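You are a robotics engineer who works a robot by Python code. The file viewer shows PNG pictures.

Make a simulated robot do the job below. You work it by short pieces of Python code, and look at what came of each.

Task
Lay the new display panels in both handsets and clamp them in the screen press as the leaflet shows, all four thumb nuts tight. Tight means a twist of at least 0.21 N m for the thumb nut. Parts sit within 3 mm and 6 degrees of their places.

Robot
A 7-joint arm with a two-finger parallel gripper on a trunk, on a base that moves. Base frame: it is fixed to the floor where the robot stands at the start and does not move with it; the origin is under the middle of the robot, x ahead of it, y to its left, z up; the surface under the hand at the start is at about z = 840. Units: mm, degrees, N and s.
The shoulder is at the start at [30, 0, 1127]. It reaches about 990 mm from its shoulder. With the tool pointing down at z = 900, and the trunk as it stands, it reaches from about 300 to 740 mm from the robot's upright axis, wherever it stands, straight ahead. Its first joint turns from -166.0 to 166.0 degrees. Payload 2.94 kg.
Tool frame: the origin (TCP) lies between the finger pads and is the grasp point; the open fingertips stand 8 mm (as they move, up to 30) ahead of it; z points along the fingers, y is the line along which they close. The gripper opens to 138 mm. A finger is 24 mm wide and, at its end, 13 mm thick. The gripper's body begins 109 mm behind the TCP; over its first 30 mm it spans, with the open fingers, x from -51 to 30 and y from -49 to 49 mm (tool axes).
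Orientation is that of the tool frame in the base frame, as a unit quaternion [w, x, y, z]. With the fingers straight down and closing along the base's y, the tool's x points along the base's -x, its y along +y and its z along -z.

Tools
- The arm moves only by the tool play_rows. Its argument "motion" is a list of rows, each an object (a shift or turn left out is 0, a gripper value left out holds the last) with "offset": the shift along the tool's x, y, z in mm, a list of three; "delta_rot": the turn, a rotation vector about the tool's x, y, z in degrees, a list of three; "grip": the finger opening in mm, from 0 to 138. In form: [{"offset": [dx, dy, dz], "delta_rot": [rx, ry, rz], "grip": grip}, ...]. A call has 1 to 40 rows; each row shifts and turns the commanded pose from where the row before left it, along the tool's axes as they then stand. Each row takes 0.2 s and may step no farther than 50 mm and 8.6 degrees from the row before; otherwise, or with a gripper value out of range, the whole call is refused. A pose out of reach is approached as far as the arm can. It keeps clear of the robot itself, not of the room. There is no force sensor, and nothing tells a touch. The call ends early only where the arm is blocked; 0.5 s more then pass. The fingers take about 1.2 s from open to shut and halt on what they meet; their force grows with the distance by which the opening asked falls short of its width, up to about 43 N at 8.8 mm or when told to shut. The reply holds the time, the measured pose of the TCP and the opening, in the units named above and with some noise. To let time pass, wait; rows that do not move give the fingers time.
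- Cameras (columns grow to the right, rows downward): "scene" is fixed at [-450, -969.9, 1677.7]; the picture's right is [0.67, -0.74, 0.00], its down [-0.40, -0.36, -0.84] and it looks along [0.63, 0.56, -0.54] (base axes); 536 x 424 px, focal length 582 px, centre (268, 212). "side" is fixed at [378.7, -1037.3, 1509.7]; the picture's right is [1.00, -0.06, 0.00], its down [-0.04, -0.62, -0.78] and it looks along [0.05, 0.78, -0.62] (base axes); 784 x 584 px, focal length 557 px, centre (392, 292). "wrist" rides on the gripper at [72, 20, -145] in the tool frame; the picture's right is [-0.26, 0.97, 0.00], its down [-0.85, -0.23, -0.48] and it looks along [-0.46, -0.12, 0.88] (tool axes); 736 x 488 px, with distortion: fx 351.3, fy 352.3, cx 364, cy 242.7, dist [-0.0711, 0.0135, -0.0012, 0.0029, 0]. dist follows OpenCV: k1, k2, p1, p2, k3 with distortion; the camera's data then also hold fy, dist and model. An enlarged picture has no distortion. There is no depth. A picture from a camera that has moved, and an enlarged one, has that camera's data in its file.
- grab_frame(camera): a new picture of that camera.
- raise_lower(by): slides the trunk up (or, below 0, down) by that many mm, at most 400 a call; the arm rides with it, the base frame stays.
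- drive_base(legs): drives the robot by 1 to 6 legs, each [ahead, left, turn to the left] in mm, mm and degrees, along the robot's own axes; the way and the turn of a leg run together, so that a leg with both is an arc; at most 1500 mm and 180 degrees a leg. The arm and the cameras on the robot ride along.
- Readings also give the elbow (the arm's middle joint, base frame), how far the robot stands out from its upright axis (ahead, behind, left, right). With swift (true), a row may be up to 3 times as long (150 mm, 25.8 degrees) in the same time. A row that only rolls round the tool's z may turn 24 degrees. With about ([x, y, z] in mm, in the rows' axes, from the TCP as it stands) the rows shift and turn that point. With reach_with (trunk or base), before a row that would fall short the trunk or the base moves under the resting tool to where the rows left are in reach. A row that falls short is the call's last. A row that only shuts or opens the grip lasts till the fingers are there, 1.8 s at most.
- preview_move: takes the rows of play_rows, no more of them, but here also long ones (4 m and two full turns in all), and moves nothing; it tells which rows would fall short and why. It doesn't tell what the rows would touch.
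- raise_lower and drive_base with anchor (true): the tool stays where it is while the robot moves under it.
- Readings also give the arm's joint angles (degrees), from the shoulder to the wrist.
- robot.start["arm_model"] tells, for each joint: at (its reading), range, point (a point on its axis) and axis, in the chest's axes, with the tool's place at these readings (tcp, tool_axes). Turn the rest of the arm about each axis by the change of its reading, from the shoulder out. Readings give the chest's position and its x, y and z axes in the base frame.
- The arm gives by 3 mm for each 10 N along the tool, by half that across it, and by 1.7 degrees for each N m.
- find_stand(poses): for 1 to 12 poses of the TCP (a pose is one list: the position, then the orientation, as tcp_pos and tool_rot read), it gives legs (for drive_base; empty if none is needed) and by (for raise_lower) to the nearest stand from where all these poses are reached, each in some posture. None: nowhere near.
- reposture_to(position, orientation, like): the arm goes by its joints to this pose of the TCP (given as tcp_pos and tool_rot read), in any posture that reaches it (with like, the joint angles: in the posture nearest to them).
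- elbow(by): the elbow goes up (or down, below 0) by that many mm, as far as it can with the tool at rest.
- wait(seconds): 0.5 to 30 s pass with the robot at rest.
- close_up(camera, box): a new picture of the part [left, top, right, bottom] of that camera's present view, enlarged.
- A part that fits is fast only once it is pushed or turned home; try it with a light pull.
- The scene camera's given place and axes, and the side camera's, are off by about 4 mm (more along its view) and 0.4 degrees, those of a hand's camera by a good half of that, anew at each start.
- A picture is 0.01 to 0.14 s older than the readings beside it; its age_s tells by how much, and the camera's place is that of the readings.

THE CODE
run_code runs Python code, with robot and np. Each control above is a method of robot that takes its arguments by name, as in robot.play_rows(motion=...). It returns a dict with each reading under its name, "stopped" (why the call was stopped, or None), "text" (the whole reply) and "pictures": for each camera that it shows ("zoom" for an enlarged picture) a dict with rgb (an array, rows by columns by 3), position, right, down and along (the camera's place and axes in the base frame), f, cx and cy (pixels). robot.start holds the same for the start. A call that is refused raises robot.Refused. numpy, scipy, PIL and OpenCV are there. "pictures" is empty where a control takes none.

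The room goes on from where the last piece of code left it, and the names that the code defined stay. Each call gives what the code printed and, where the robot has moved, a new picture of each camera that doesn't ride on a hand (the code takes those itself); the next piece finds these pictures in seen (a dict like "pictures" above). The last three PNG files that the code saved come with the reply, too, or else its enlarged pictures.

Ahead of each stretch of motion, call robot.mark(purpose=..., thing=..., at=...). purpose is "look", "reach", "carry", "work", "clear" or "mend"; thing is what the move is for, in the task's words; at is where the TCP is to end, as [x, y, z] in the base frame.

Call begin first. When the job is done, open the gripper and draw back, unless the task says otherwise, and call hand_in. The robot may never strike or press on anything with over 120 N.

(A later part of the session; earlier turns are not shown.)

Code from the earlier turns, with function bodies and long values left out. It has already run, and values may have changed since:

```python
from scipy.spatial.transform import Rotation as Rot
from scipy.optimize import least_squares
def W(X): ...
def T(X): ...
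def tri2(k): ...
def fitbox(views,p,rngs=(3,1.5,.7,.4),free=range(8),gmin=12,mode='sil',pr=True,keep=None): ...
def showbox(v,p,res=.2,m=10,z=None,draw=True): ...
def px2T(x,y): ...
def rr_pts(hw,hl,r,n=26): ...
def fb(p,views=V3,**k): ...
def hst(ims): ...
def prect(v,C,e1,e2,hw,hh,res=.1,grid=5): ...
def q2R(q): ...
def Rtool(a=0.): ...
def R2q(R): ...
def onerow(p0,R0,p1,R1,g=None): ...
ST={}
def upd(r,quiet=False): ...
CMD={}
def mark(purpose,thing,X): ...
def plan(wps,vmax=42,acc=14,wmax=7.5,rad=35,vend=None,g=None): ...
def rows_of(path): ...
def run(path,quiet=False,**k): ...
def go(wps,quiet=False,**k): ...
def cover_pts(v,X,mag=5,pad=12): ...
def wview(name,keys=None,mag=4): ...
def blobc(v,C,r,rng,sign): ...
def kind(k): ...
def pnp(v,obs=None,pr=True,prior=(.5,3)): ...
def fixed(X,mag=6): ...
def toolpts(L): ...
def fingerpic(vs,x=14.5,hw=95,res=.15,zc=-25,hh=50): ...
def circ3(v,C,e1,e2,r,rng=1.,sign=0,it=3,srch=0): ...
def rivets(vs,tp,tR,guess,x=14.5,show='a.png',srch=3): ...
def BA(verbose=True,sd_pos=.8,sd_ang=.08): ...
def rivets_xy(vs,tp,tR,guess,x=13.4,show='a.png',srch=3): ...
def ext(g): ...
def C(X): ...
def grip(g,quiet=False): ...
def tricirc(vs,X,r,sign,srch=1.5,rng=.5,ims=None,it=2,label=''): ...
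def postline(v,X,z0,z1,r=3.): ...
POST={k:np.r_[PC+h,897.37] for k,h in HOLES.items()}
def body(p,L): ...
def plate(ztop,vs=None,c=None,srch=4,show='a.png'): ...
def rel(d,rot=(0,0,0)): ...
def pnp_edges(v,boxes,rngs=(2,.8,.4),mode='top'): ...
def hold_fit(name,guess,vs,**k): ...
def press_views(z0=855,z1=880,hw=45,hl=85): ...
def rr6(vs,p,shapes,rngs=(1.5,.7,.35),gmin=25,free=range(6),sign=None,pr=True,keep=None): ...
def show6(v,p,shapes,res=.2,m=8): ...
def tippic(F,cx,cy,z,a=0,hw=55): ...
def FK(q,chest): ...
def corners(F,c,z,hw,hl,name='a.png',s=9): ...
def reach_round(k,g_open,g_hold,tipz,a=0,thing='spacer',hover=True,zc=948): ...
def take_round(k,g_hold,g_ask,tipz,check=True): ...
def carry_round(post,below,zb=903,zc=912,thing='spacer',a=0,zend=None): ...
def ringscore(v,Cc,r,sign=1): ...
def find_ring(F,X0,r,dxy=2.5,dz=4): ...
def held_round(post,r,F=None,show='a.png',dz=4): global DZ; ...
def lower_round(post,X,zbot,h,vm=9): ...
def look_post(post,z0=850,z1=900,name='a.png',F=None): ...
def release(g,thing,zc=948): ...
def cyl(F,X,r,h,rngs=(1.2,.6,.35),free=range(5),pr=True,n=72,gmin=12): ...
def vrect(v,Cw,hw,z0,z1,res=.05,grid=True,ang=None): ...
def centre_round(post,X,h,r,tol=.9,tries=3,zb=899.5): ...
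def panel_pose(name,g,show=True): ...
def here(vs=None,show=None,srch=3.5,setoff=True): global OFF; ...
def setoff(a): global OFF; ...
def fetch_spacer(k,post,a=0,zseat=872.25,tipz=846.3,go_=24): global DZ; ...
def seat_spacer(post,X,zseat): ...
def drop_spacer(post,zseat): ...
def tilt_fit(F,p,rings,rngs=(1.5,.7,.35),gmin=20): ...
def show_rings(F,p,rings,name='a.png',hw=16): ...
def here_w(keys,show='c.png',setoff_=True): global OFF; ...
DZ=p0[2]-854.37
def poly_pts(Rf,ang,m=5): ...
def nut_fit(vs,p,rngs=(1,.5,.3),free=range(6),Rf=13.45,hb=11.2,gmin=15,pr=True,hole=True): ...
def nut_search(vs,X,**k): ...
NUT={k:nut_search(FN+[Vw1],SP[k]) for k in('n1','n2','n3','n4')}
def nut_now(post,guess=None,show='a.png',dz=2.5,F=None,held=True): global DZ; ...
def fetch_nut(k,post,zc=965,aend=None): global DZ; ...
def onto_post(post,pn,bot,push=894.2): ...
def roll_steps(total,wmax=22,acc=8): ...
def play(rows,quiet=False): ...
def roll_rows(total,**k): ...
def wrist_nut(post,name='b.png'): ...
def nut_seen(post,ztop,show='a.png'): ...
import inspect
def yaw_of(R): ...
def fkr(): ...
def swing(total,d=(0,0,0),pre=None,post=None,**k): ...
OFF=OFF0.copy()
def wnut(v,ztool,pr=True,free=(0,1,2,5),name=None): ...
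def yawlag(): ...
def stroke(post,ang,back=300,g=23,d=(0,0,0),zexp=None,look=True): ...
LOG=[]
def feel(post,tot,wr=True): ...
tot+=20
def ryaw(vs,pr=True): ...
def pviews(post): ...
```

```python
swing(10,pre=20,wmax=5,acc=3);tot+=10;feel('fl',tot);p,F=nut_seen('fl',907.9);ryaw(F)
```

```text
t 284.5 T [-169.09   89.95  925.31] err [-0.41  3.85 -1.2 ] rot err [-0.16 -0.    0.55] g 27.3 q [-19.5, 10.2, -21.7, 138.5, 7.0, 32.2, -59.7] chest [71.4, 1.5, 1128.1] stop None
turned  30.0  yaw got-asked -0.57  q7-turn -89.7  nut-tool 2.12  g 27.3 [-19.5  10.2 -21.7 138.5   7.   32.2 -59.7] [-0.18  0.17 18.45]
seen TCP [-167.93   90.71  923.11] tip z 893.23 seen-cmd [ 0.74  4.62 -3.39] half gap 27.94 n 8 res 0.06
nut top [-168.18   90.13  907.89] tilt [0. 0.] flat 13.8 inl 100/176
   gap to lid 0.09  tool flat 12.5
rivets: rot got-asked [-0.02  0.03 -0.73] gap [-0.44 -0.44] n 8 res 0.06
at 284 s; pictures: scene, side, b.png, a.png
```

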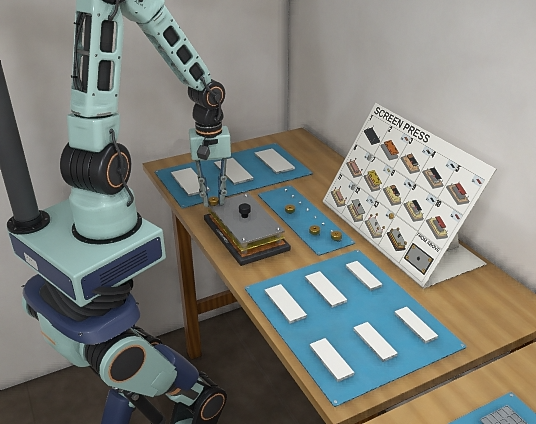

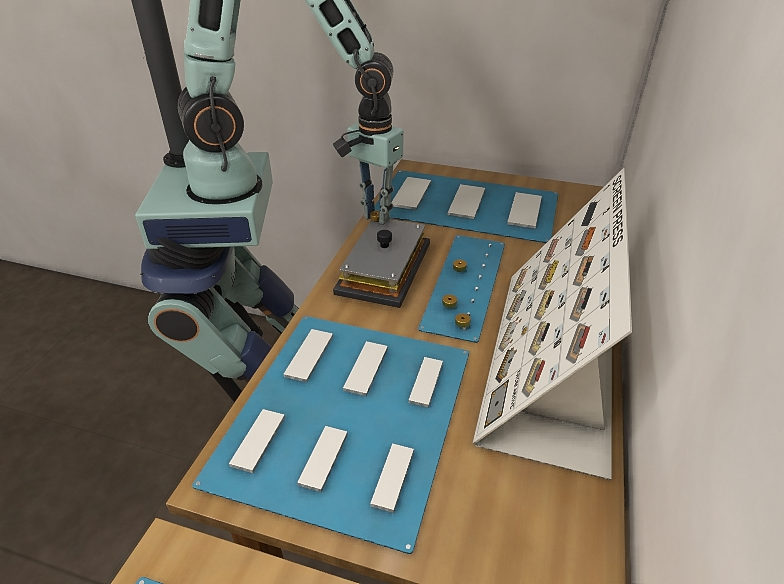

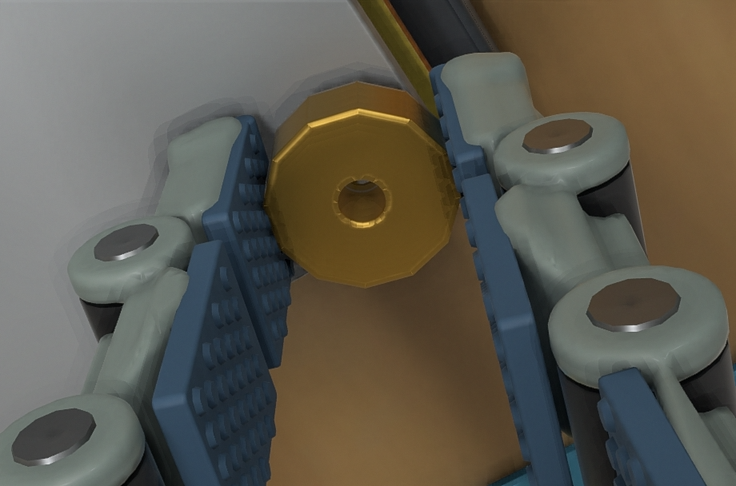

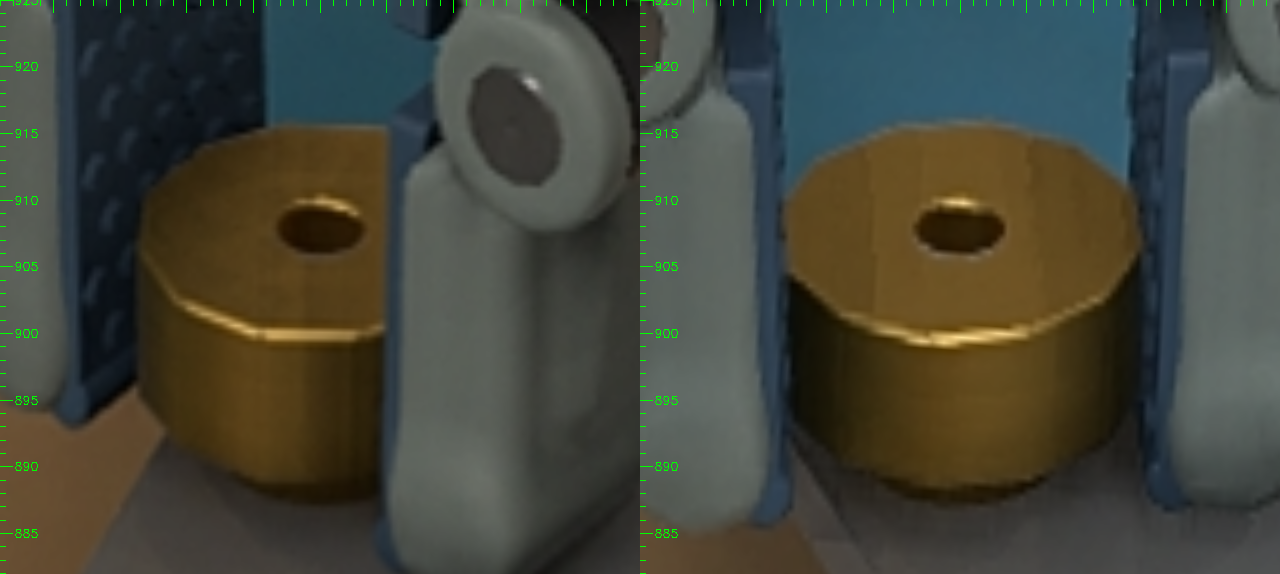

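```python
swing(15,wmax=6,acc=3);tot+=15;feel('fl',tot);p,F=nut_seen('fl',907.9);ryaw(F)
```

```text
t 285.8 T [-168.85   90.15  925.21] err [-0.17  4.05 -1.3 ] rot err [-0.14  0.18  0.17] g 27.9 q [-21.5, 10.5, -23.9, 138.3, 7.8, 32.6, -45.2] chest [71.5, 1.4, 1128.1] stop None
turned  45.0  yaw got-asked -0.24  q7-turn -90.2  nut-tool 9.90  g 27.9 [-21.5  10.5 -23.9 138.3   7.8  32.6 -45.2] [ 0.07  0.12 18.48]
seen TCP [-167.58   90.8   923.11] tip z 893.21 seen-cmd [ 1.1   4.7  -3.39] half gap 28.18 n 8 res 0.06
nut top [-168.18   90.13  907.91] tilt [0. 0.] flat 6.7 inl 82/158
   gap to lid 0.11  tool flat 27.1
rivets: rot got-asked [-0.18  0.17 -0.37] gap [-0.51 -0.53] n 8 res 0.05
at 286 s; pictures: scene, side, b.png, a.png
```

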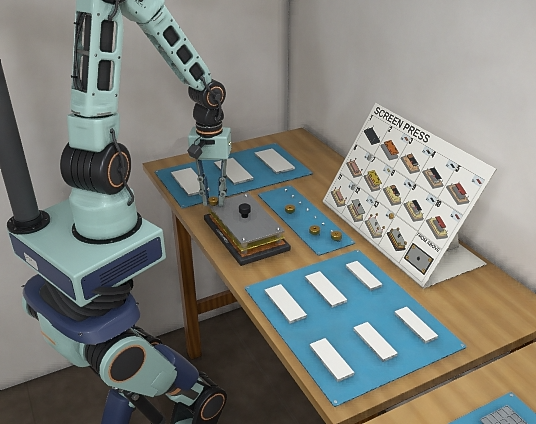

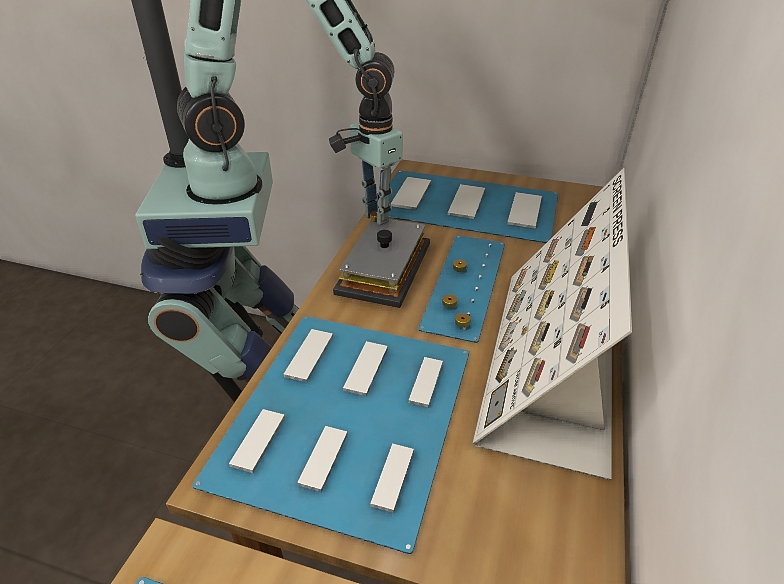

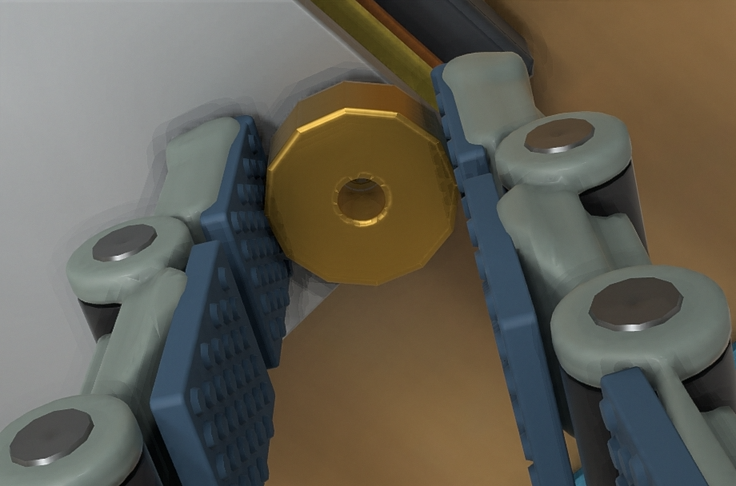

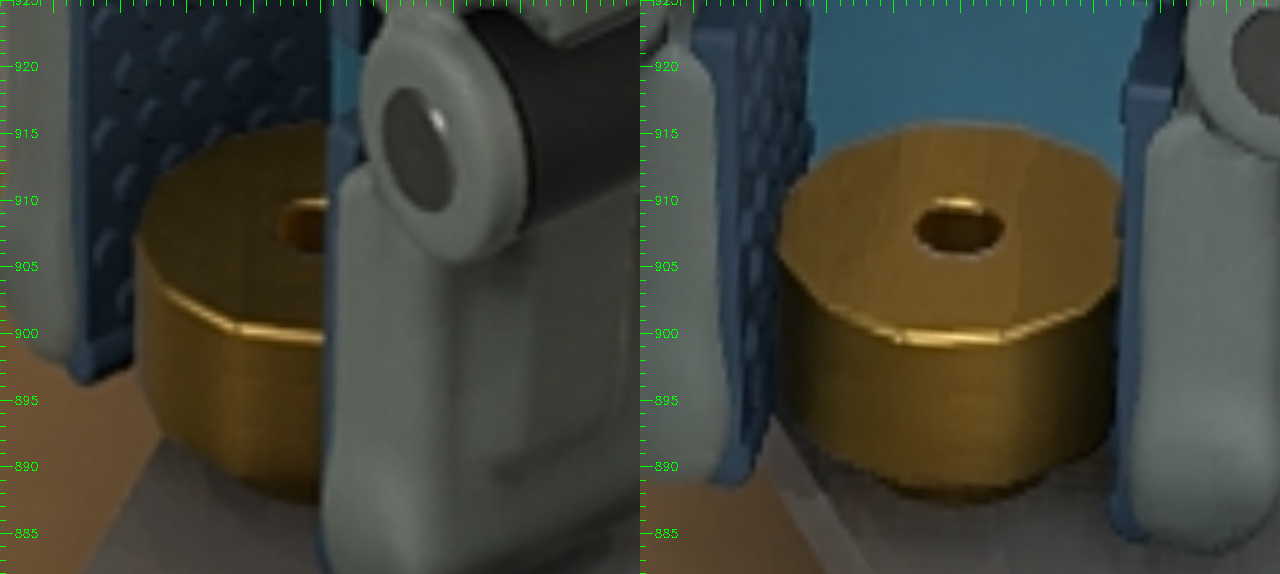

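```python
swing(29,pre=15,wmax=8,acc=3);tot+=29;feel('fl',tot);p,F=nut_seen('fl',907.9);ryaw(F)
```

```text
t 287.8 T [-168.18   90.08  924.1 ] err [ 0.5   3.98 -2.4 ] rot err [ 0.05 -0.1   1.19] g 27.3 q [-25.4, 10.7, -28.0, 138.5, 9.3, 32.2, -18.4] chest [71.4, 1.5, 1128.2] stop None
turned  74.0  yaw got-asked -1.03  q7-turn -92.4  nut-tool 3.48  g 27.3 [-25.4  10.7 -28.  138.5   9.3  32.2 -18.4] [ 0.33  0.02 18.53]
rivets not seen 4
nut top [-168.18   90.13  907.89] tilt [0. 0.] flat 6.6 inl 55/127
   gap to lid 0.09  tool flat 29.1
few rivets 4
at 288 s; pictures: scene, side, b.png, a.png
```

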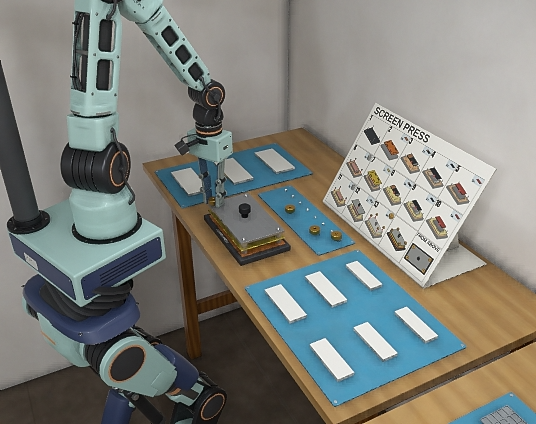

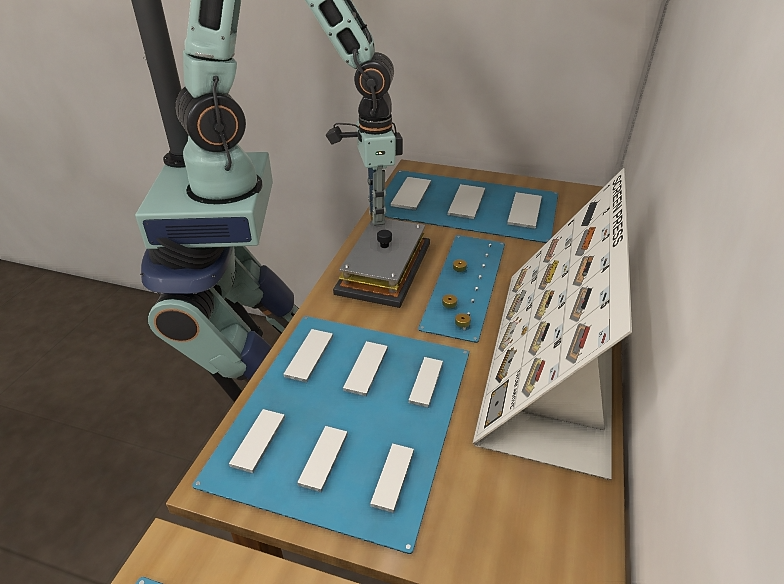

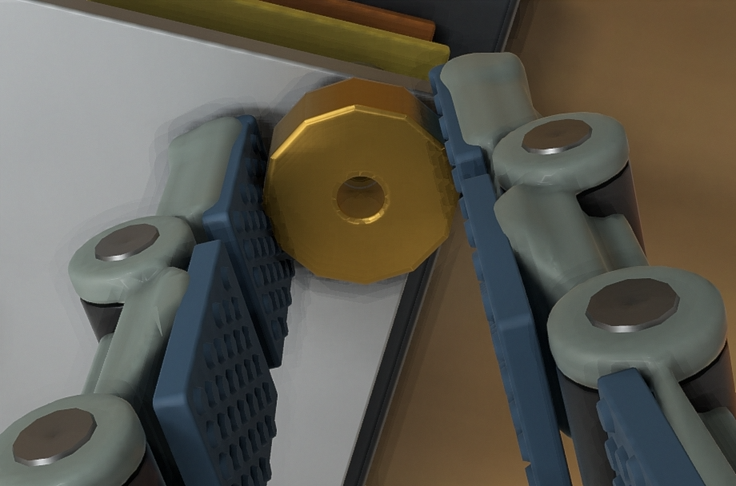

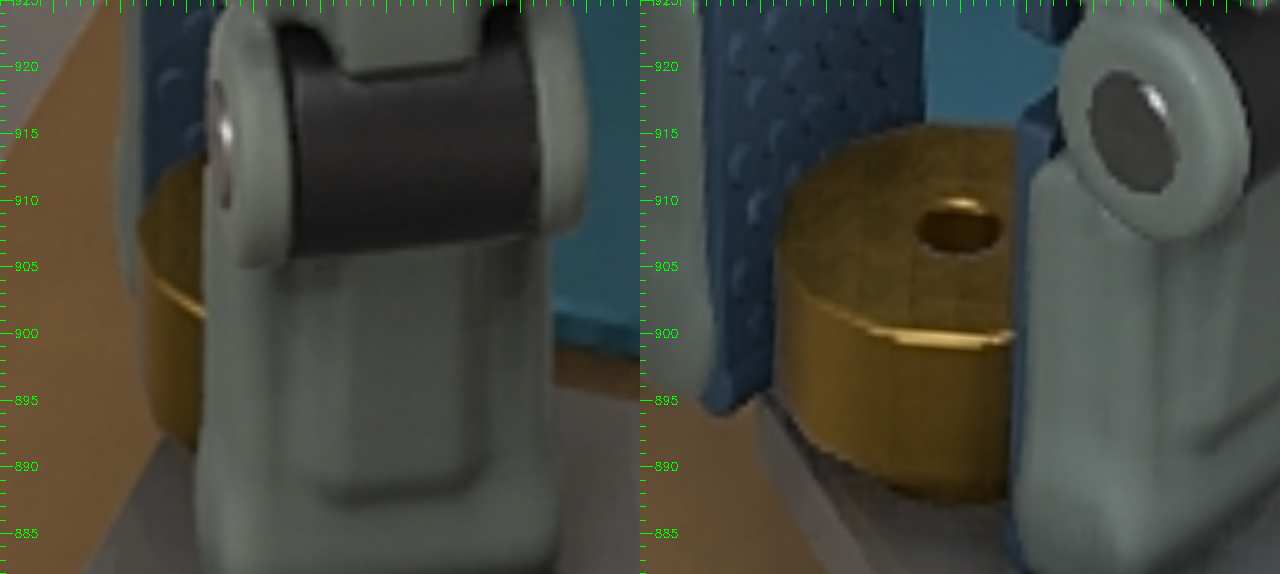

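```python
q_before=np.array(ST['r']['joint angles']);y0=yawlag()
release(38,'thumb nut',965)
print('spring-back',yawlag()-y0,np.array(ST['r']['joint angles'])-q_before)
feel('fl',tot)
p,F=nut_seen('fl',907.9);NUT1_END=p.copy()
for k in ('n2','n3','n4'):
    n=NUT[k];Fk=fixed(W([[n[0]+a,n[1]+b,z] for a in(-25,25) for b in(-25,25) for z in(838,862)]));nut_fit(Fk,n,rngs=(.7,.4,.3));print('   was',n)
```

```text
t 288.4 T [-168.22   90.17  924.1 ] err [ 0.46  4.08 -2.4 ] rot err [ 0.05 -0.1   0.04] g 38.1 q [-25.5, 10.8, -28.1, 138.5, 9.4, 32.2, -17.4] chest [71.4, 1.5, 1128.2] stop None
spring-back 1.082679171117424 [-0.1  0.1 -0.1  0.   0.1  0.   1. ]
turned  74.0  yaw got-asked 0.06  q7-turn -91.4  nut-tool 5.92  g 38.1 [-25.5  10.8 -28.1 138.5   9.4  32.2 -17.4] [ 0.75  0.04 18.1 ]
rivets not seen 4
nut top [-168.18   90.13  907.88] tilt [0. 0.] flat 29.7 inl 59/122
   gap to lid 0.08  tool flat 27.9
nut top [ 27.69  35.65 856.55] tilt [-0.96  0.15] flat 16.6 inl 147/198
   was [ 27.72  35.62 856.6    0.14   0.19  16.66]
nut top [ 32.98 -82.74 856.52] tilt [-0.43  0.07] flat 25.4 inl 163/198
   was [ 33.01 -82.77 856.52  -0.42  -0.03  24.89]
nut top [  67.27 -129.46  856.99] tilt [-3.58 -1.29] flat 16.1 inl 137/198
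   was [  67.32 -129.43  856.93   -3.23   -1.08   15.87]
at 288 s; pictures: scene, side, b.png, a.png
```

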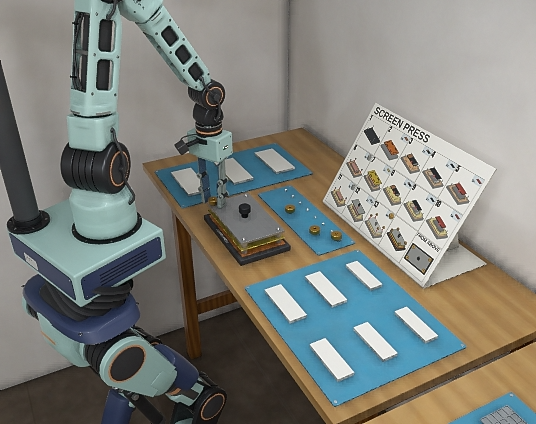

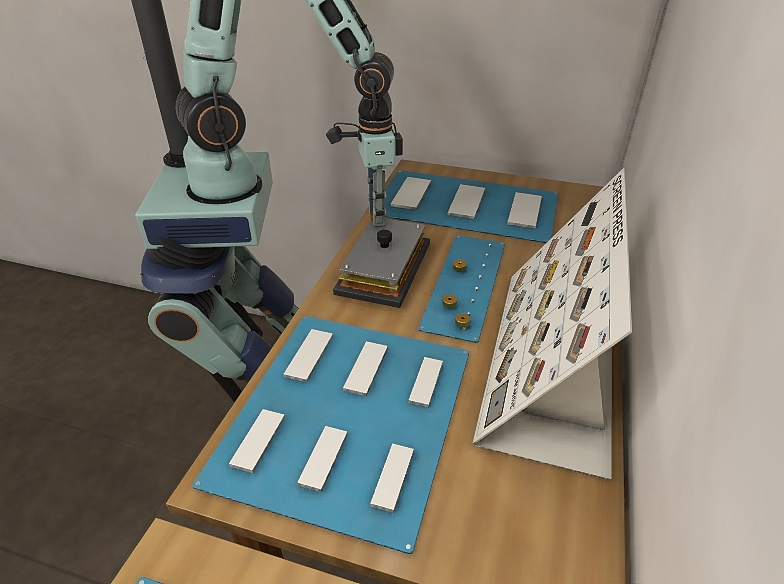

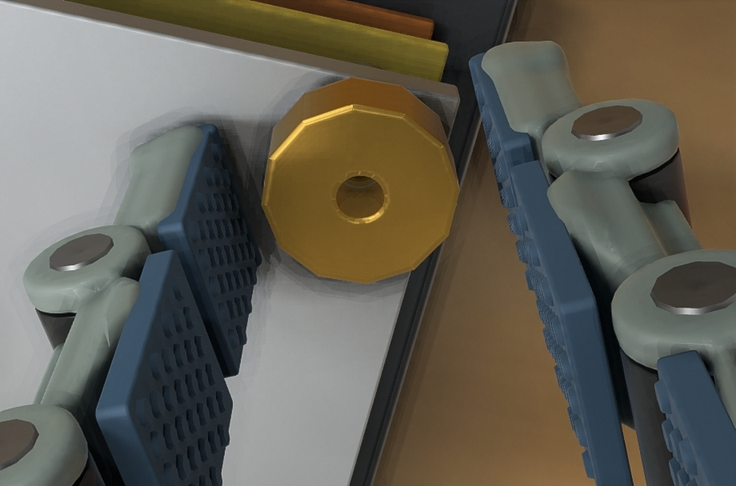

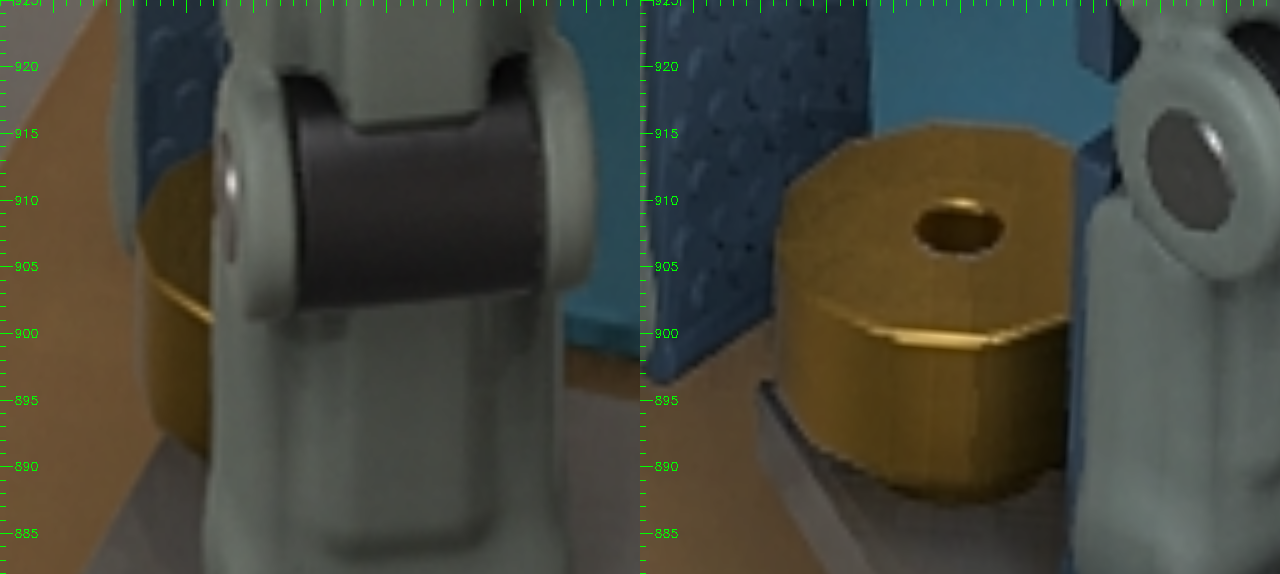

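```python
pn,bot=fetch_nut('n3','nr',zc=968,aend=10)
```

```text
t 291.8 T [ 32.06 -82.99 894.86] err [ 0.26  3.78 -1.65] rot err [-0.23 -0.11 -0.01] g 38.1 q [11.9, 36.6, -21.6, 102.8, 18.1, 43.9, -107.0] chest [71.4, 1.5, 1128.0] stop None
seen TCP [ 33.02 -81.29 893.57] tip z 863.59 seen-cmd [ 1.21  5.47 -2.93] half gap 33.88 n 8 res 0.07
t 293.1 T [ 31.56 -84.78 875.52] err [-0.24  2.73 -0.99] rot err [-0.21 -0.27 -0.01] g 38.1 q [13.1, 38.7, -20.4, 103.1, 18.8, 41.3, -107.7] chest [71.5, 1.4, 1128.1] stop None
seen TCP [ 33.1  -83.11 872.87] tip z 842.89 seen-cmd [ 1.3   4.39 -3.64] half gap 33.87 n 8 res 0.12
x error -0.33313654467745557 z error -0.7265066289016886
t 294.4 T [ 32.44 -83.7  875.12] err [ 0.64  3.8  -1.39] rot err [-0.11  0.23 -0.11] g 27.4 q [13.3, 38.8, -20.3, 102.6, 18.8, 42.1, -107.7] chest [71.4, 1.5, 1128.1] stop None
seen TCP [ 33.15 -83.05 873.9 ] tip z 844.01 seen-cmd [ 1.35  4.45 -2.62] half gap 28.06 n 8 res 0.07
nut in tool [-0.27  0.17 17.37]
t 296.8 T [-78.23 -90.76 937.12] err [-0.95  4.22 -2.2 ] rot err [ 0.   0.  -0.1] g 27.4 q [12.8, 18.6, -22.0, 123.5, 10.8, 39.6, -121.4] chest [71.4, 1.5, 1128.5] stop None
seen TCP [-78.01 -90.52 935.87] tip z 905.98 seen-cmd [-0.73  4.46 -3.46] half gap 28.05 n 8 res 0.14
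nut top [-78.18 -90.19 918.6 ] tilt [-0.75 -0.39] flat 10.3 inl 123/182
   tool flat 9.9 nut-TCP [ -0.17   0.33 -17.27] bottom [-78.07 -90.4  902.65] to go [2.05 0.29]
at 297 s; pictures: scene, side, c.png, a.png
```

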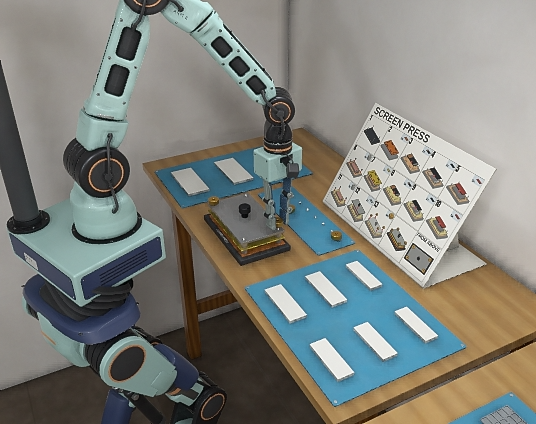

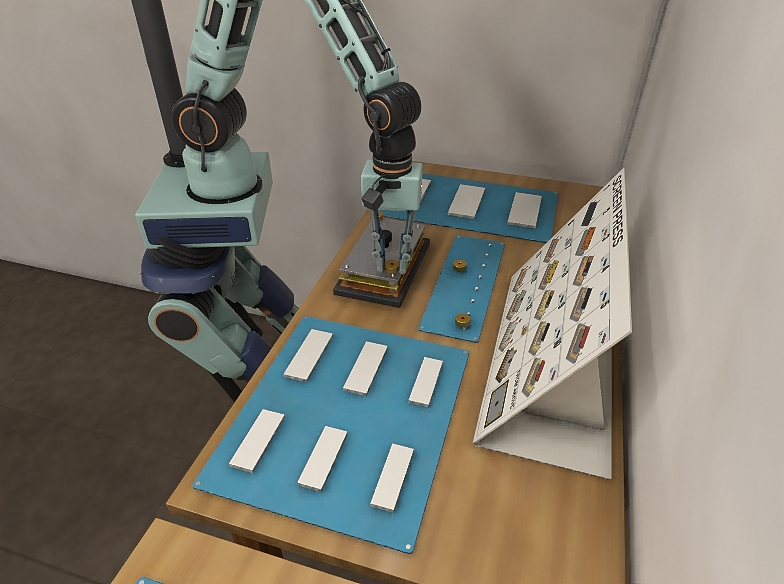

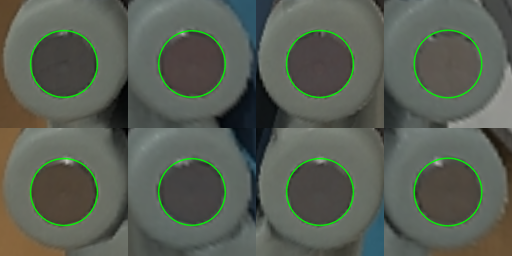

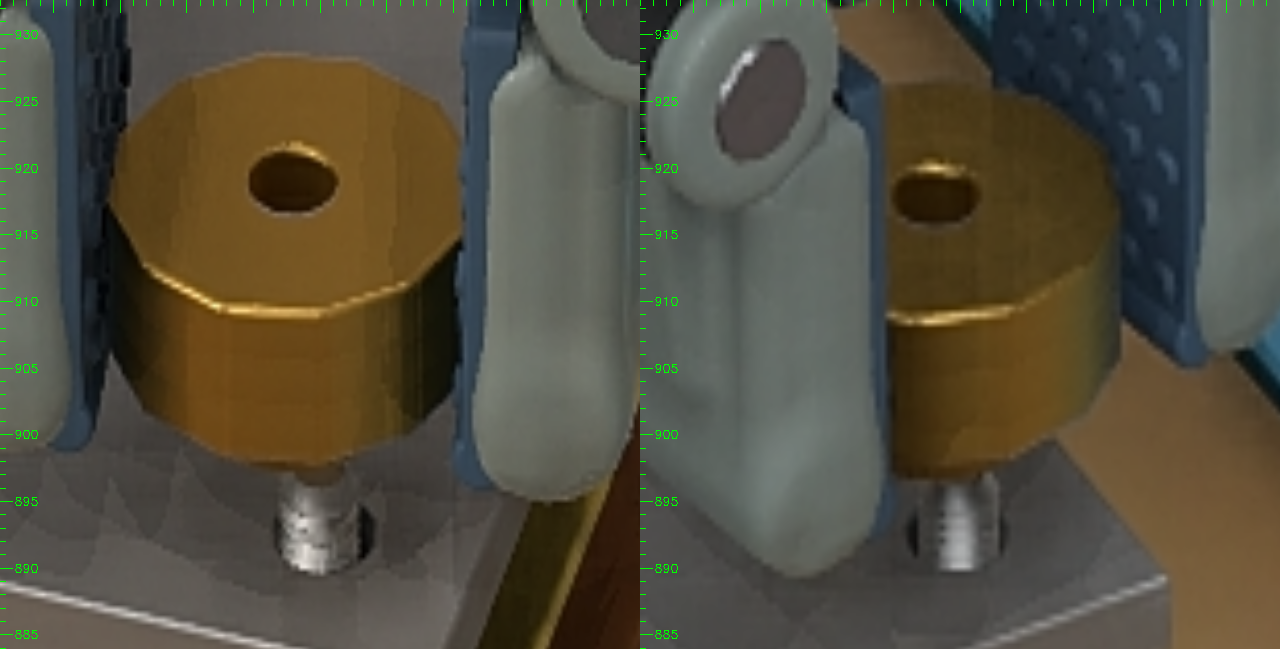

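```python
pn,bot,OFF0=onto_post('nr',pn,bot)
p,F=nut_seen('nr',911.9,show=None);Z0=p[2];v=wrist_nut('nr');wnut(v,DZ,free=(0,1,5));print(ST['r']["joints allow a turn about the tool's z of"],T(CMD['p']+OFF0))
```

```text
t 297.8 T [-74.92 -91.87 933.32] err [ 0.66  2.96 -1.95] rot err [-0.04  0.16 -0.1 ] g 27.4 q [13.0, 19.5, -21.7, 123.1, 11.3, 39.2, -121.7] chest [71.6, 1.4, 1128.5] stop None
seen TCP [-75.16 -90.64 931.65] tip z 901.76 seen-cmd [ 0.42  4.19 -3.62] half gap 28.06 n 8 res 0.13
nut top [-75.27 -90.36 914.43] tilt [-0.7  -0.39] flat 10.1 inl 131/184
   tool flat 9.9 nut-TCP [ -0.1    0.28 -17.22] bottom [-75.16 -90.56 898.48] to go [-0.86  0.45]
t 298.2 T [-76.86 -90.13 932.52] err [-0.63  4.42 -2.75] rot err [ 0.   0.  -0.1] g 27.4 q [13.0, 19.4, -21.7, 123.4, 11.2, 39.1, -121.6] chest [71.4, 1.5, 1128.5] stop None
seen TCP [-76.17 -90.12 931.52] tip z 901.63 seen-cmd [ 0.07  4.43 -3.74] half gap 28.05 n 8 res 0.08
nut top [-76.3  -89.85 914.26] tilt [-0.55 -0.42] flat 10.1 inl 124/184
   tool flat 9.9 nut-TCP [ -0.13   0.27 -17.26] bottom [-76.18 -90.01 898.31] to go [ 0.16 -0.1 ]
t 299.2 T [-76.88 -90.36 930.91] err [-0.76  4.28 -0.23] rot err [-0.1   0.06 -0.1 ] g 27.4 q [13.0, 19.8, -21.6, 123.3, 11.3, 38.8, -121.6] chest [71.0, 1.5, 1128.6] stop None
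seen TCP [-75.96 -90.35 929.31] tip z 899.42 seen-cmd [ 0.16  4.29 -1.84] half gap 28.06 n 8 res 0.11
nut top [-76.04 -90.15 911.87] tilt [-0.84 -0.16] flat 10.4 inl 120/183
   tool flat 9.9 nut-TCP [ -0.08   0.2  -17.43] bottom [-76.   -90.38 895.92] to go [-0.02  0.27]
push lag 1.9020544789872247
seen TCP [-75.94 -90.46 929.38] tip z 899.49 seen-cmd [ 0.18  4.18 -1.76] half gap 28.04 n 8 res 0.16
nut top [-76.02 -90.11 911.88] tilt [0. 0.] flat 9.4 inl 109/181
   gap to lid 4.08  tool flat 9.9
nut in tool [ 0.75  0.47 17.43] flat-tool 0.34 (+ = nut lags when tightening) inl 46
[340.0, -120.0] [-76.06 -90.21 927.4 ]
at 299 s; pictures: scene, side, a.png, b.png
```

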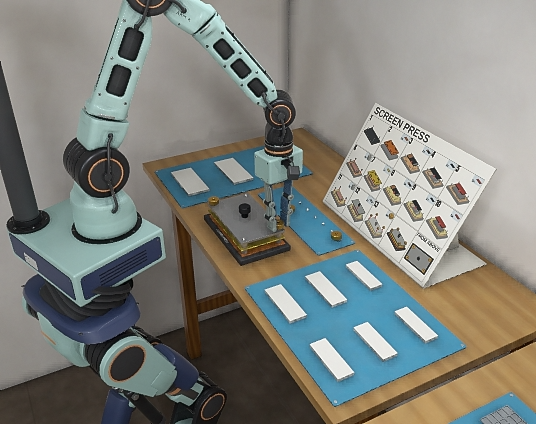

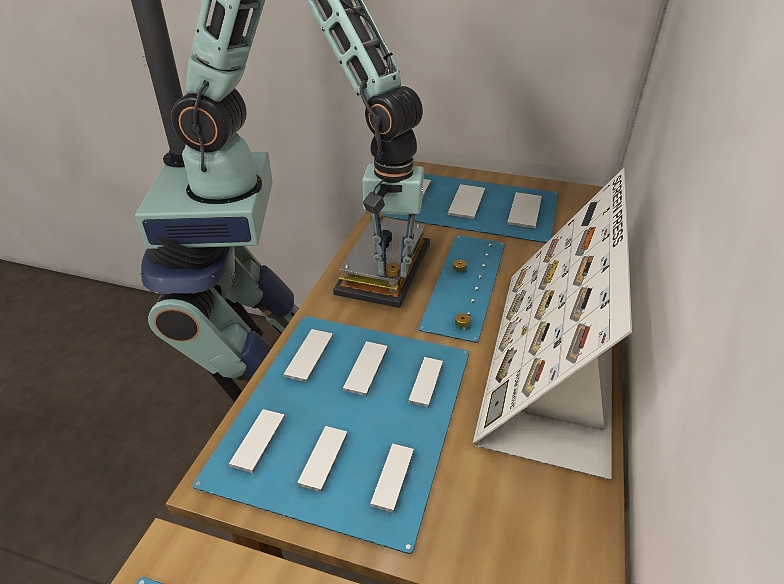

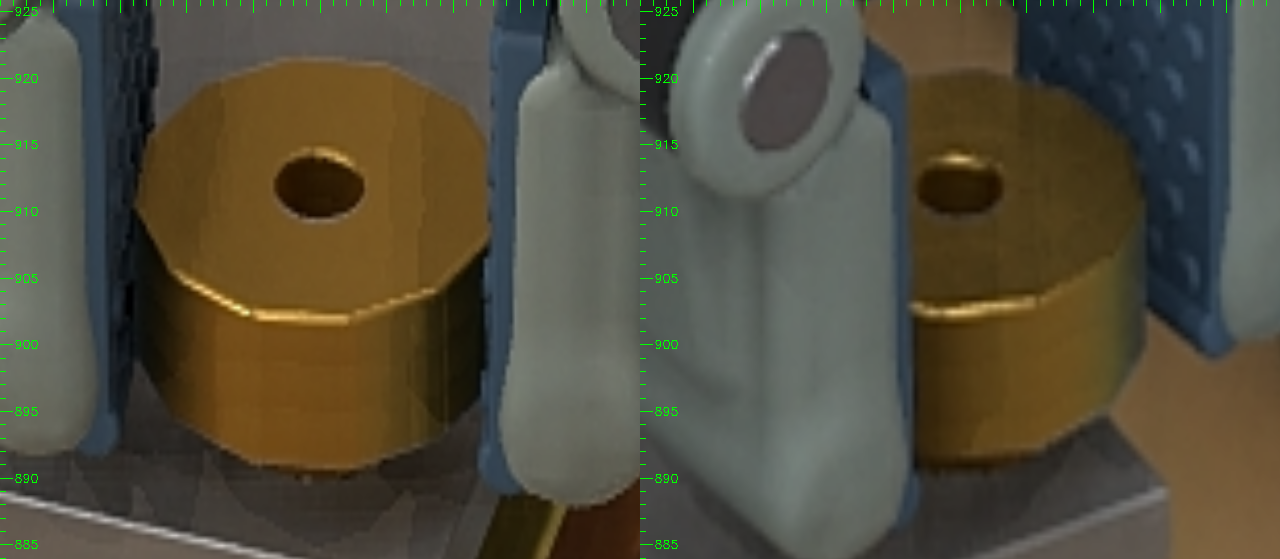

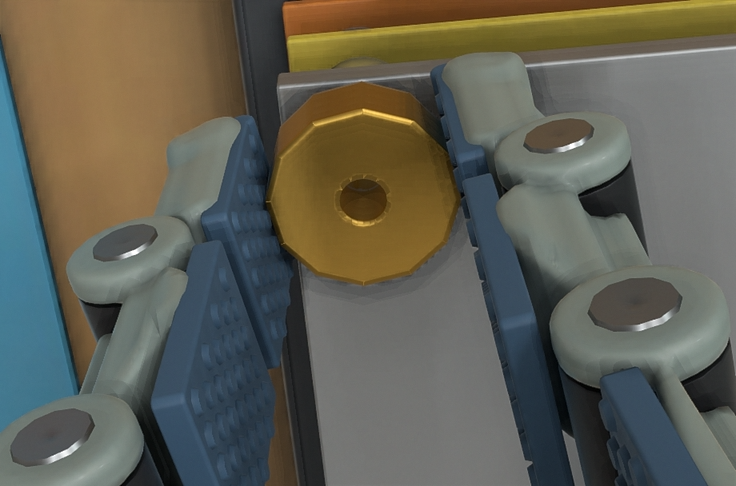

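```python
mark('work','thumb nut',CMD['p']+OFF)
swing(270);tot=270;OFF=OFF0+[0,0,1.1]
print(fkr()[0],'yaw got-asked %.2f'%yawlag())
p,F=nut_seen('nr',911.2);print('down',Z0-p[2]);v=wrist_nut('nr');wnut(v,DZ,free=(0,1,5))
```

```text
t 302.7 T [-76.45 -90.94 930.91] err [-0.32  3.7  -0.23] rot err [ 0.06 -0.22 -0.17] g 27.4 q [-28.3, 49.2, -78.7, 123.5, 58.3, 61.0, 108.0] chest [71.4, 1.5, 1127.8] stop None
[ 432.05 -205.34  932.3 ] yaw got-asked 0.05
rivets not seen 4
nut top [-76.02 -90.11 911.11] tilt [0. 0.] flat 12.2 inl 48/113
   gap to lid 3.31  tool flat 9.8
down 0.7736998226577043
nut in tool [ 0.81  0.45 17.43] flat-tool 0.91 (+ = nut lags when tightening) inl 40
at 303 s; pictures: scene, side, a.png, b.png
```

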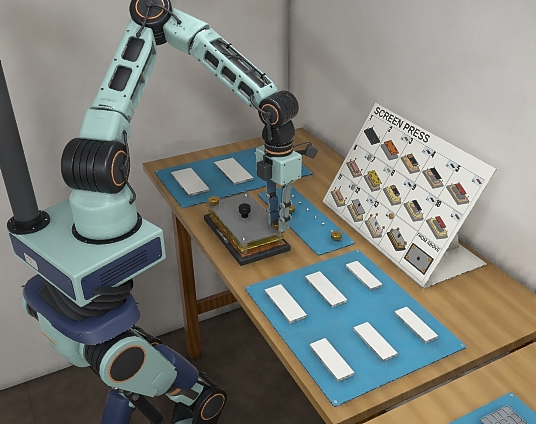

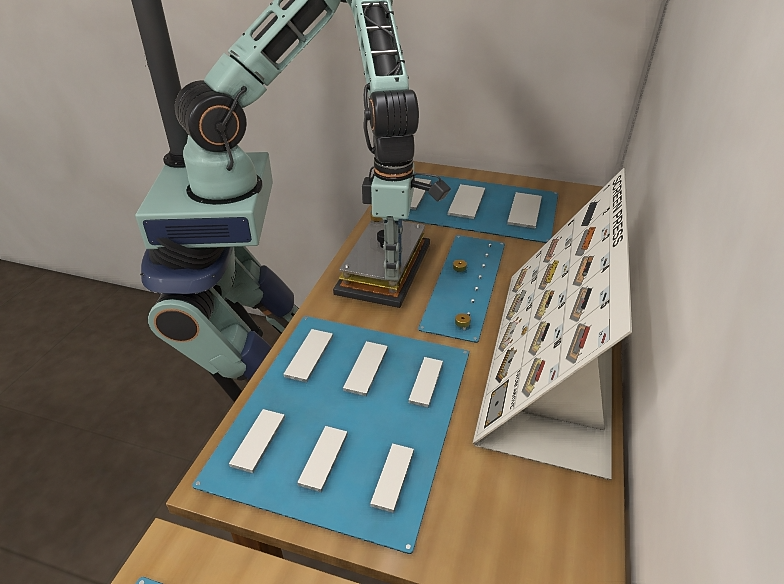

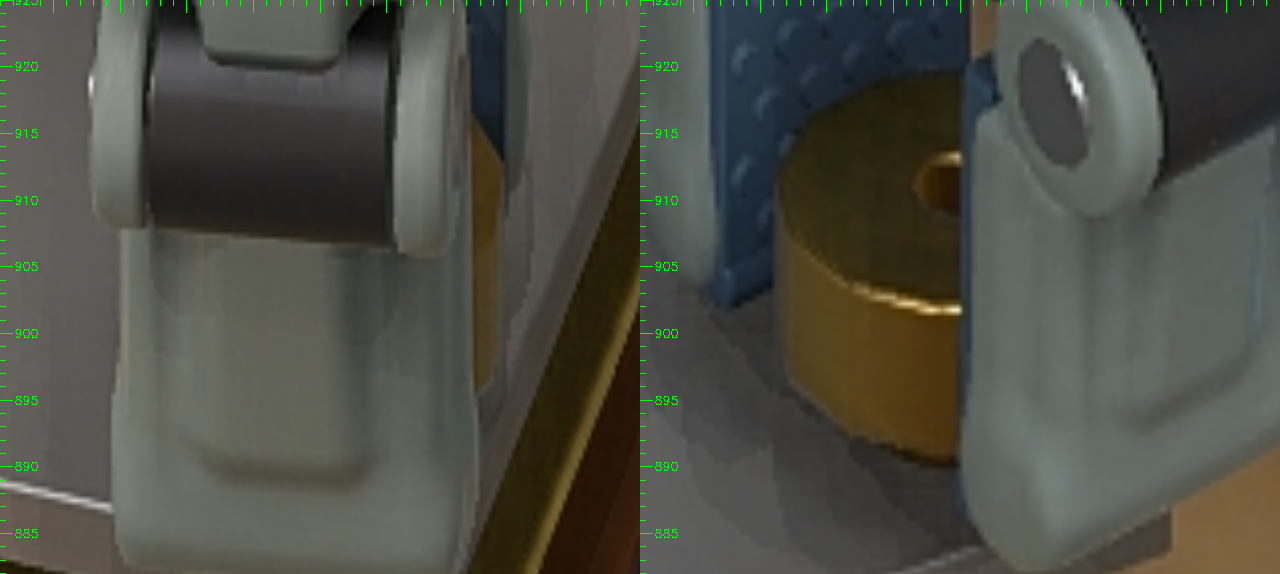

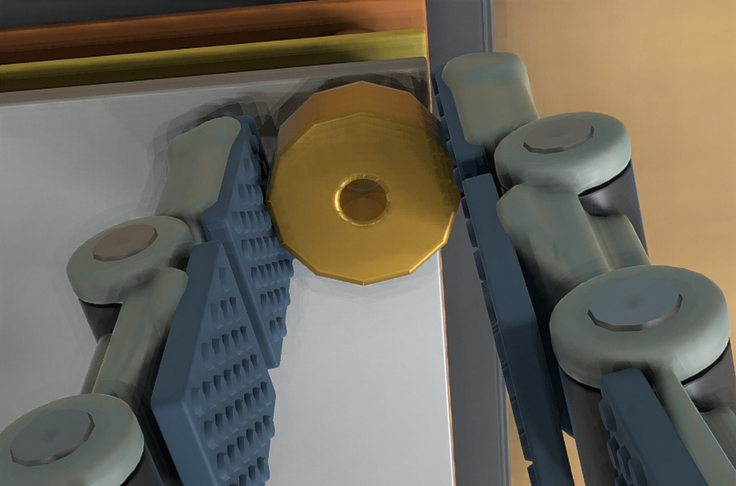

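```python
def back(post,ang,d=(0,0,0),zexp=None,show='a.png'):
    swing(-ang,d,pre=37);p,F=nut_seen(post,zexp,show=show);here(F);v=wrist_nut(post)
    o,da=wnut(v,T(CMD['p']+OFF)[2]-p[2],free=(0,1,5));print('   height vs expected %.2f'%(p[2]-zexp))
    assert abs(p[2]-zexp)<.25 and abs(da)<4 and np.abs(o[:2]-[.3,.4]).max()<2.2
    return p
def run_down(post,n=3,dz=-1.7):
    global tot,OFF
    OFF=OFF0.copy();mark('work','thumb nut',CMD['p']+OFF+[0,0,dz])
    for i in range(n):
        back(post,300,(0,0,dz if i==0 else 0),Z0-tot/360)
        swing(300,pre=22);tot+=300;print('total',tot,'yaw got-asked %.2f'%yawlag(),fkr()[0])
run_down('nr')
```

```text
t 307.0 T [-76.45 -90.09 927.51] err [-0.32  4.55 -1.93] rot err [-0.14 -0.08 -0.01] g 36.6 q [18.2, 19.4, -15.6, 123.5, 8.1, 37.9, -148.6] chest [71.5, 1.6, 1127.9] stop None
rivets not seen 4
nut top [-76.02 -90.11 911.18] tilt [0. 0.] flat 10.8 inl 83/156
   gap to lid 3.38  tool flat 10.0
rivets not seen 4
nut in tool [ 1.19  1.31 14.52] flat-tool 0.85 (+ = nut lags when tightening) inl 37
   height vs expected 0.05
t 311.4 T [-76.76 -91.81 926.01] err [-0.64  2.83 -3.43] rot err [ 0.    0.   -0.17] g 27.4 q [-28.0, 49.6, -78.4, 123.5, 58.6, 60.9, 107.9] chest [71.5, 1.4, 1127.6] stop None
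total 570 yaw got-asked 0.20 [ 431.48 -206.32  929.41]
t 315.7 T [-76.3  -89.92 926.91] err [-0.17  4.72 -2.53] rot err [-0.08  0.14  0.15] g 37.1 q [18.6, 19.5, -15.2, 123.6, 8.1, 37.8, -149.0] chest [71.5, 1.5, 1128.2] stop None
rivets not seen 4
nut top [-76.02 -90.11 910.31] tilt [0. 0.] flat 10.1 inl 81/161
   gap to lid 2.51  tool flat 10.1
rivets not seen 4
nut in tool [ 1.47  0.33 15.39] flat-tool 0.01 (+ = nut lags when tightening) inl 44
   height vs expected 0.01
t 319.9 T [-77.01 -91.16 926.41] err [-0.89  3.49 -3.03] rot err [ 0.25 -0.05 -0.17] g 26.7 q [-28.0, 50.0, -78.6, 123.7, 59.2, 61.2, 107.3] chest [71.3, -1.1, 1126.6] stop None
total 870 yaw got-asked 0.17 [ 430.64 -208.45  927.35]
t 324.2 T [-76.11 -90.71 928.71] err [ 0.02  3.93 -0.73] rot err [0.03 0.11 0.15] g 37.0 q [19.7, 19.3, -13.9, 123.3, 7.3, 38.3, -148.1] chest [70.5, -0.4, 1128.2] stop None
rivets not seen 4
nut top [-76.02 -90.11 909.49] tilt [0. 0.] flat 12.8 inl 84/155
   gap to lid 1.69  tool flat 10.1
rivets not seen 4
nut in tool [ 2.13  1.32 16.21] flat-tool 0.08 (+ = nut lags when tightening) inl 38
   height vs expected 0.03
t 328.6 T [-76.93 -90.8  928.31] err [-0.8   3.84 -1.13] rot err [ 0.06 -0.22 -0.17] g 27.3 q [-28.0, 49.9, -78.5, 123.5, 59.0, 61.3, 107.5] chest [70.4, -0.3, 1128.2] stop None
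total 1170 yaw got-asked 0.05 [ 430.78 -207.02  929.45]
at 329 s; pictures: scene, side, a.png, b.png
```

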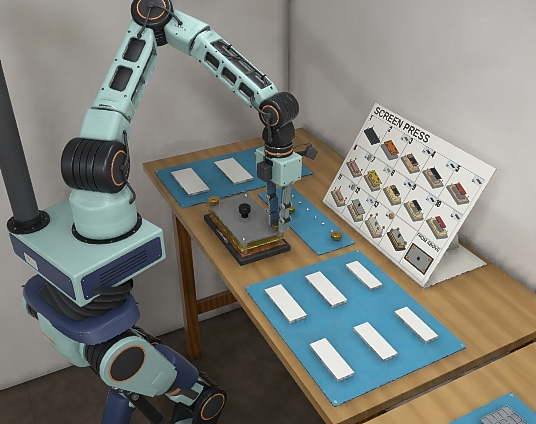

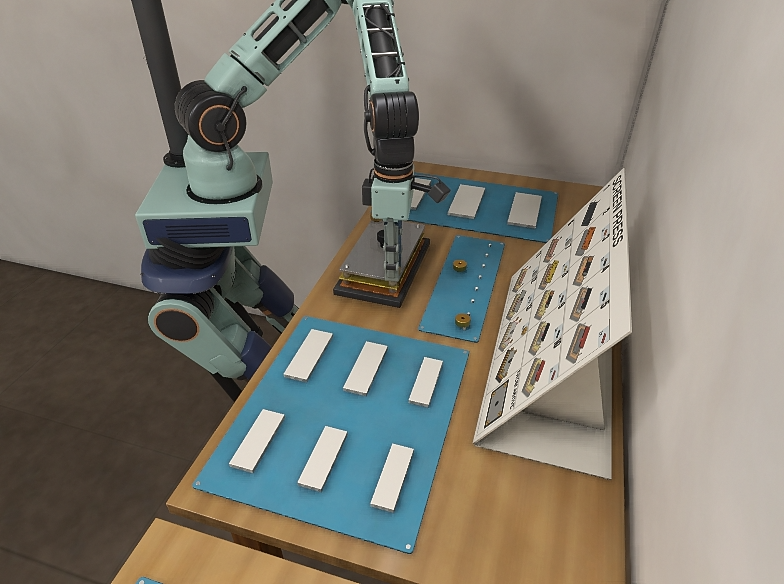

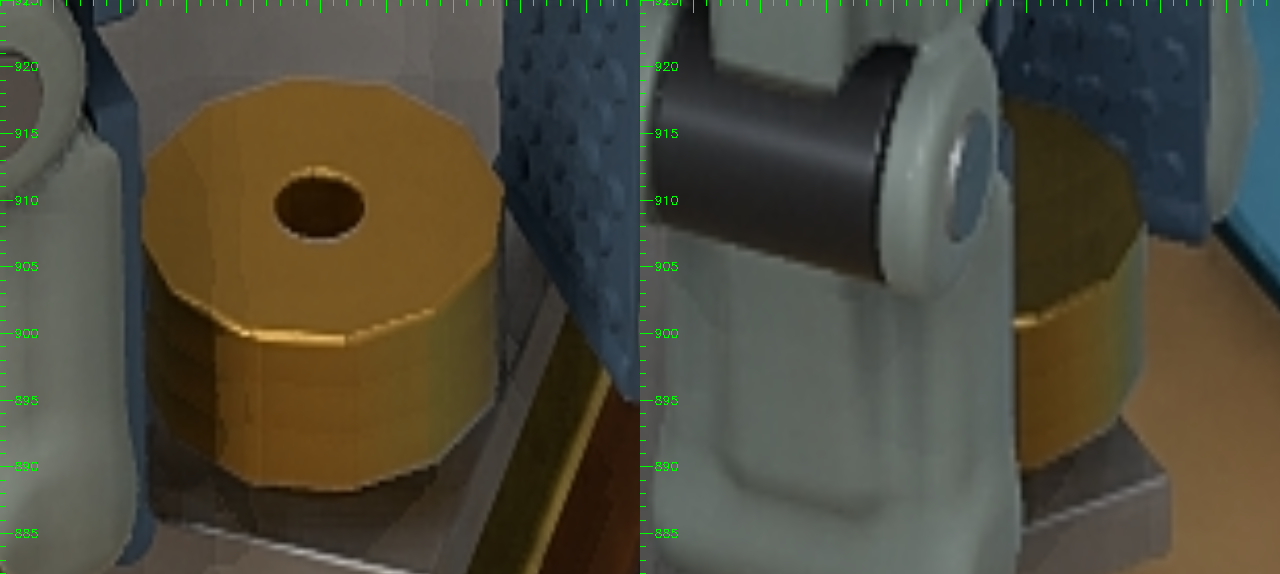

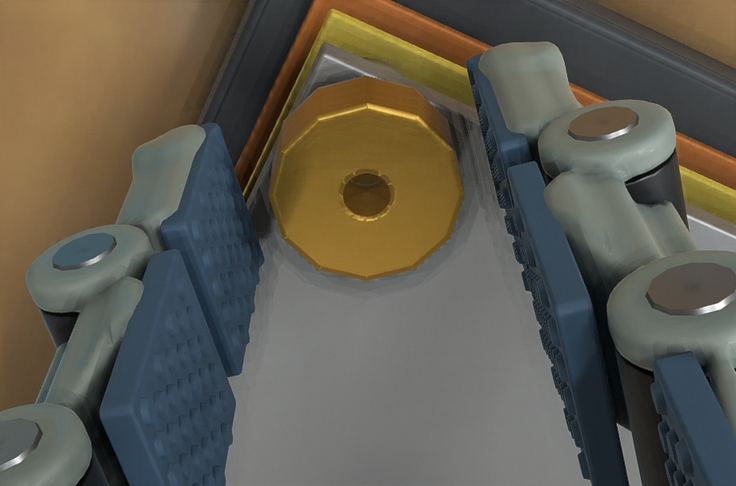

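```python
def last_stroke(post,ang,g=18):
    global tot
    a=[4,11,18];d=[19,16,13,10,8,6,4,2];m=ang-sum(a)-sum(d);n=int(np.ceil(m/22));st=a+[m/n]*n+d
    play([{'grip':float(g)}]+[{'delta_rot':[0,0,float(s)]} for s in st]);tot+=ang
    return feel(post,tot)
back('nr',300,(0.3,-0.3,0),Z0-tot/360)
last_stroke('nr',305)
p,F=nut_seen('nr',907.85)
```

```text
t 332.9 T [-75.16 -93.24 928.61] err [ 0.67  1.71 -0.83] rot err [-0.22  0.06  0.15] g 36.2 q [19.3, 19.4, -14.4, 123.1, 7.4, 38.3, -148.3] chest [70.6, -0.4, 1128.1] stop None
rivets not seen 4
nut top [-76.02 -90.11 908.65] tilt [0. 0.] flat 10.4 inl 84/142
   gap to lid 0.85  tool flat 10.1
rivets not seen 4
nut in tool [ 0.75  0.8  17.05] flat-tool 0.60 (+ = nut lags when tightening) inl 31
   height vs expected 0.01
t 337.9 T [-75.08 -91.18 928.31] err [ 0.75  3.77 -1.13] rot err [ 0.19 -0.31  0.91] g 27.0 q [-28.3, 50.7, -79.2, 123.5, 59.9, 61.9, 110.9] chest [70.6, -0.3, 1128.7] stop None
turned 1475.0  yaw got-asked -0.97  q7-turn -1364.1  nut-tool 1.78  g 27.0 [-28.3  50.7 -79.2 123.5  59.9  61.9 110.9] [-2.08  0.07 22.14]
rivets not seen 3
nut top [-76.02 -90.11 907.84] tilt [0. 0.] flat 9.4 inl 46/101
   gap to lid 0.04  tool flat 5.9
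at 338 s; pictures: scene, side, b.png, a.png
```

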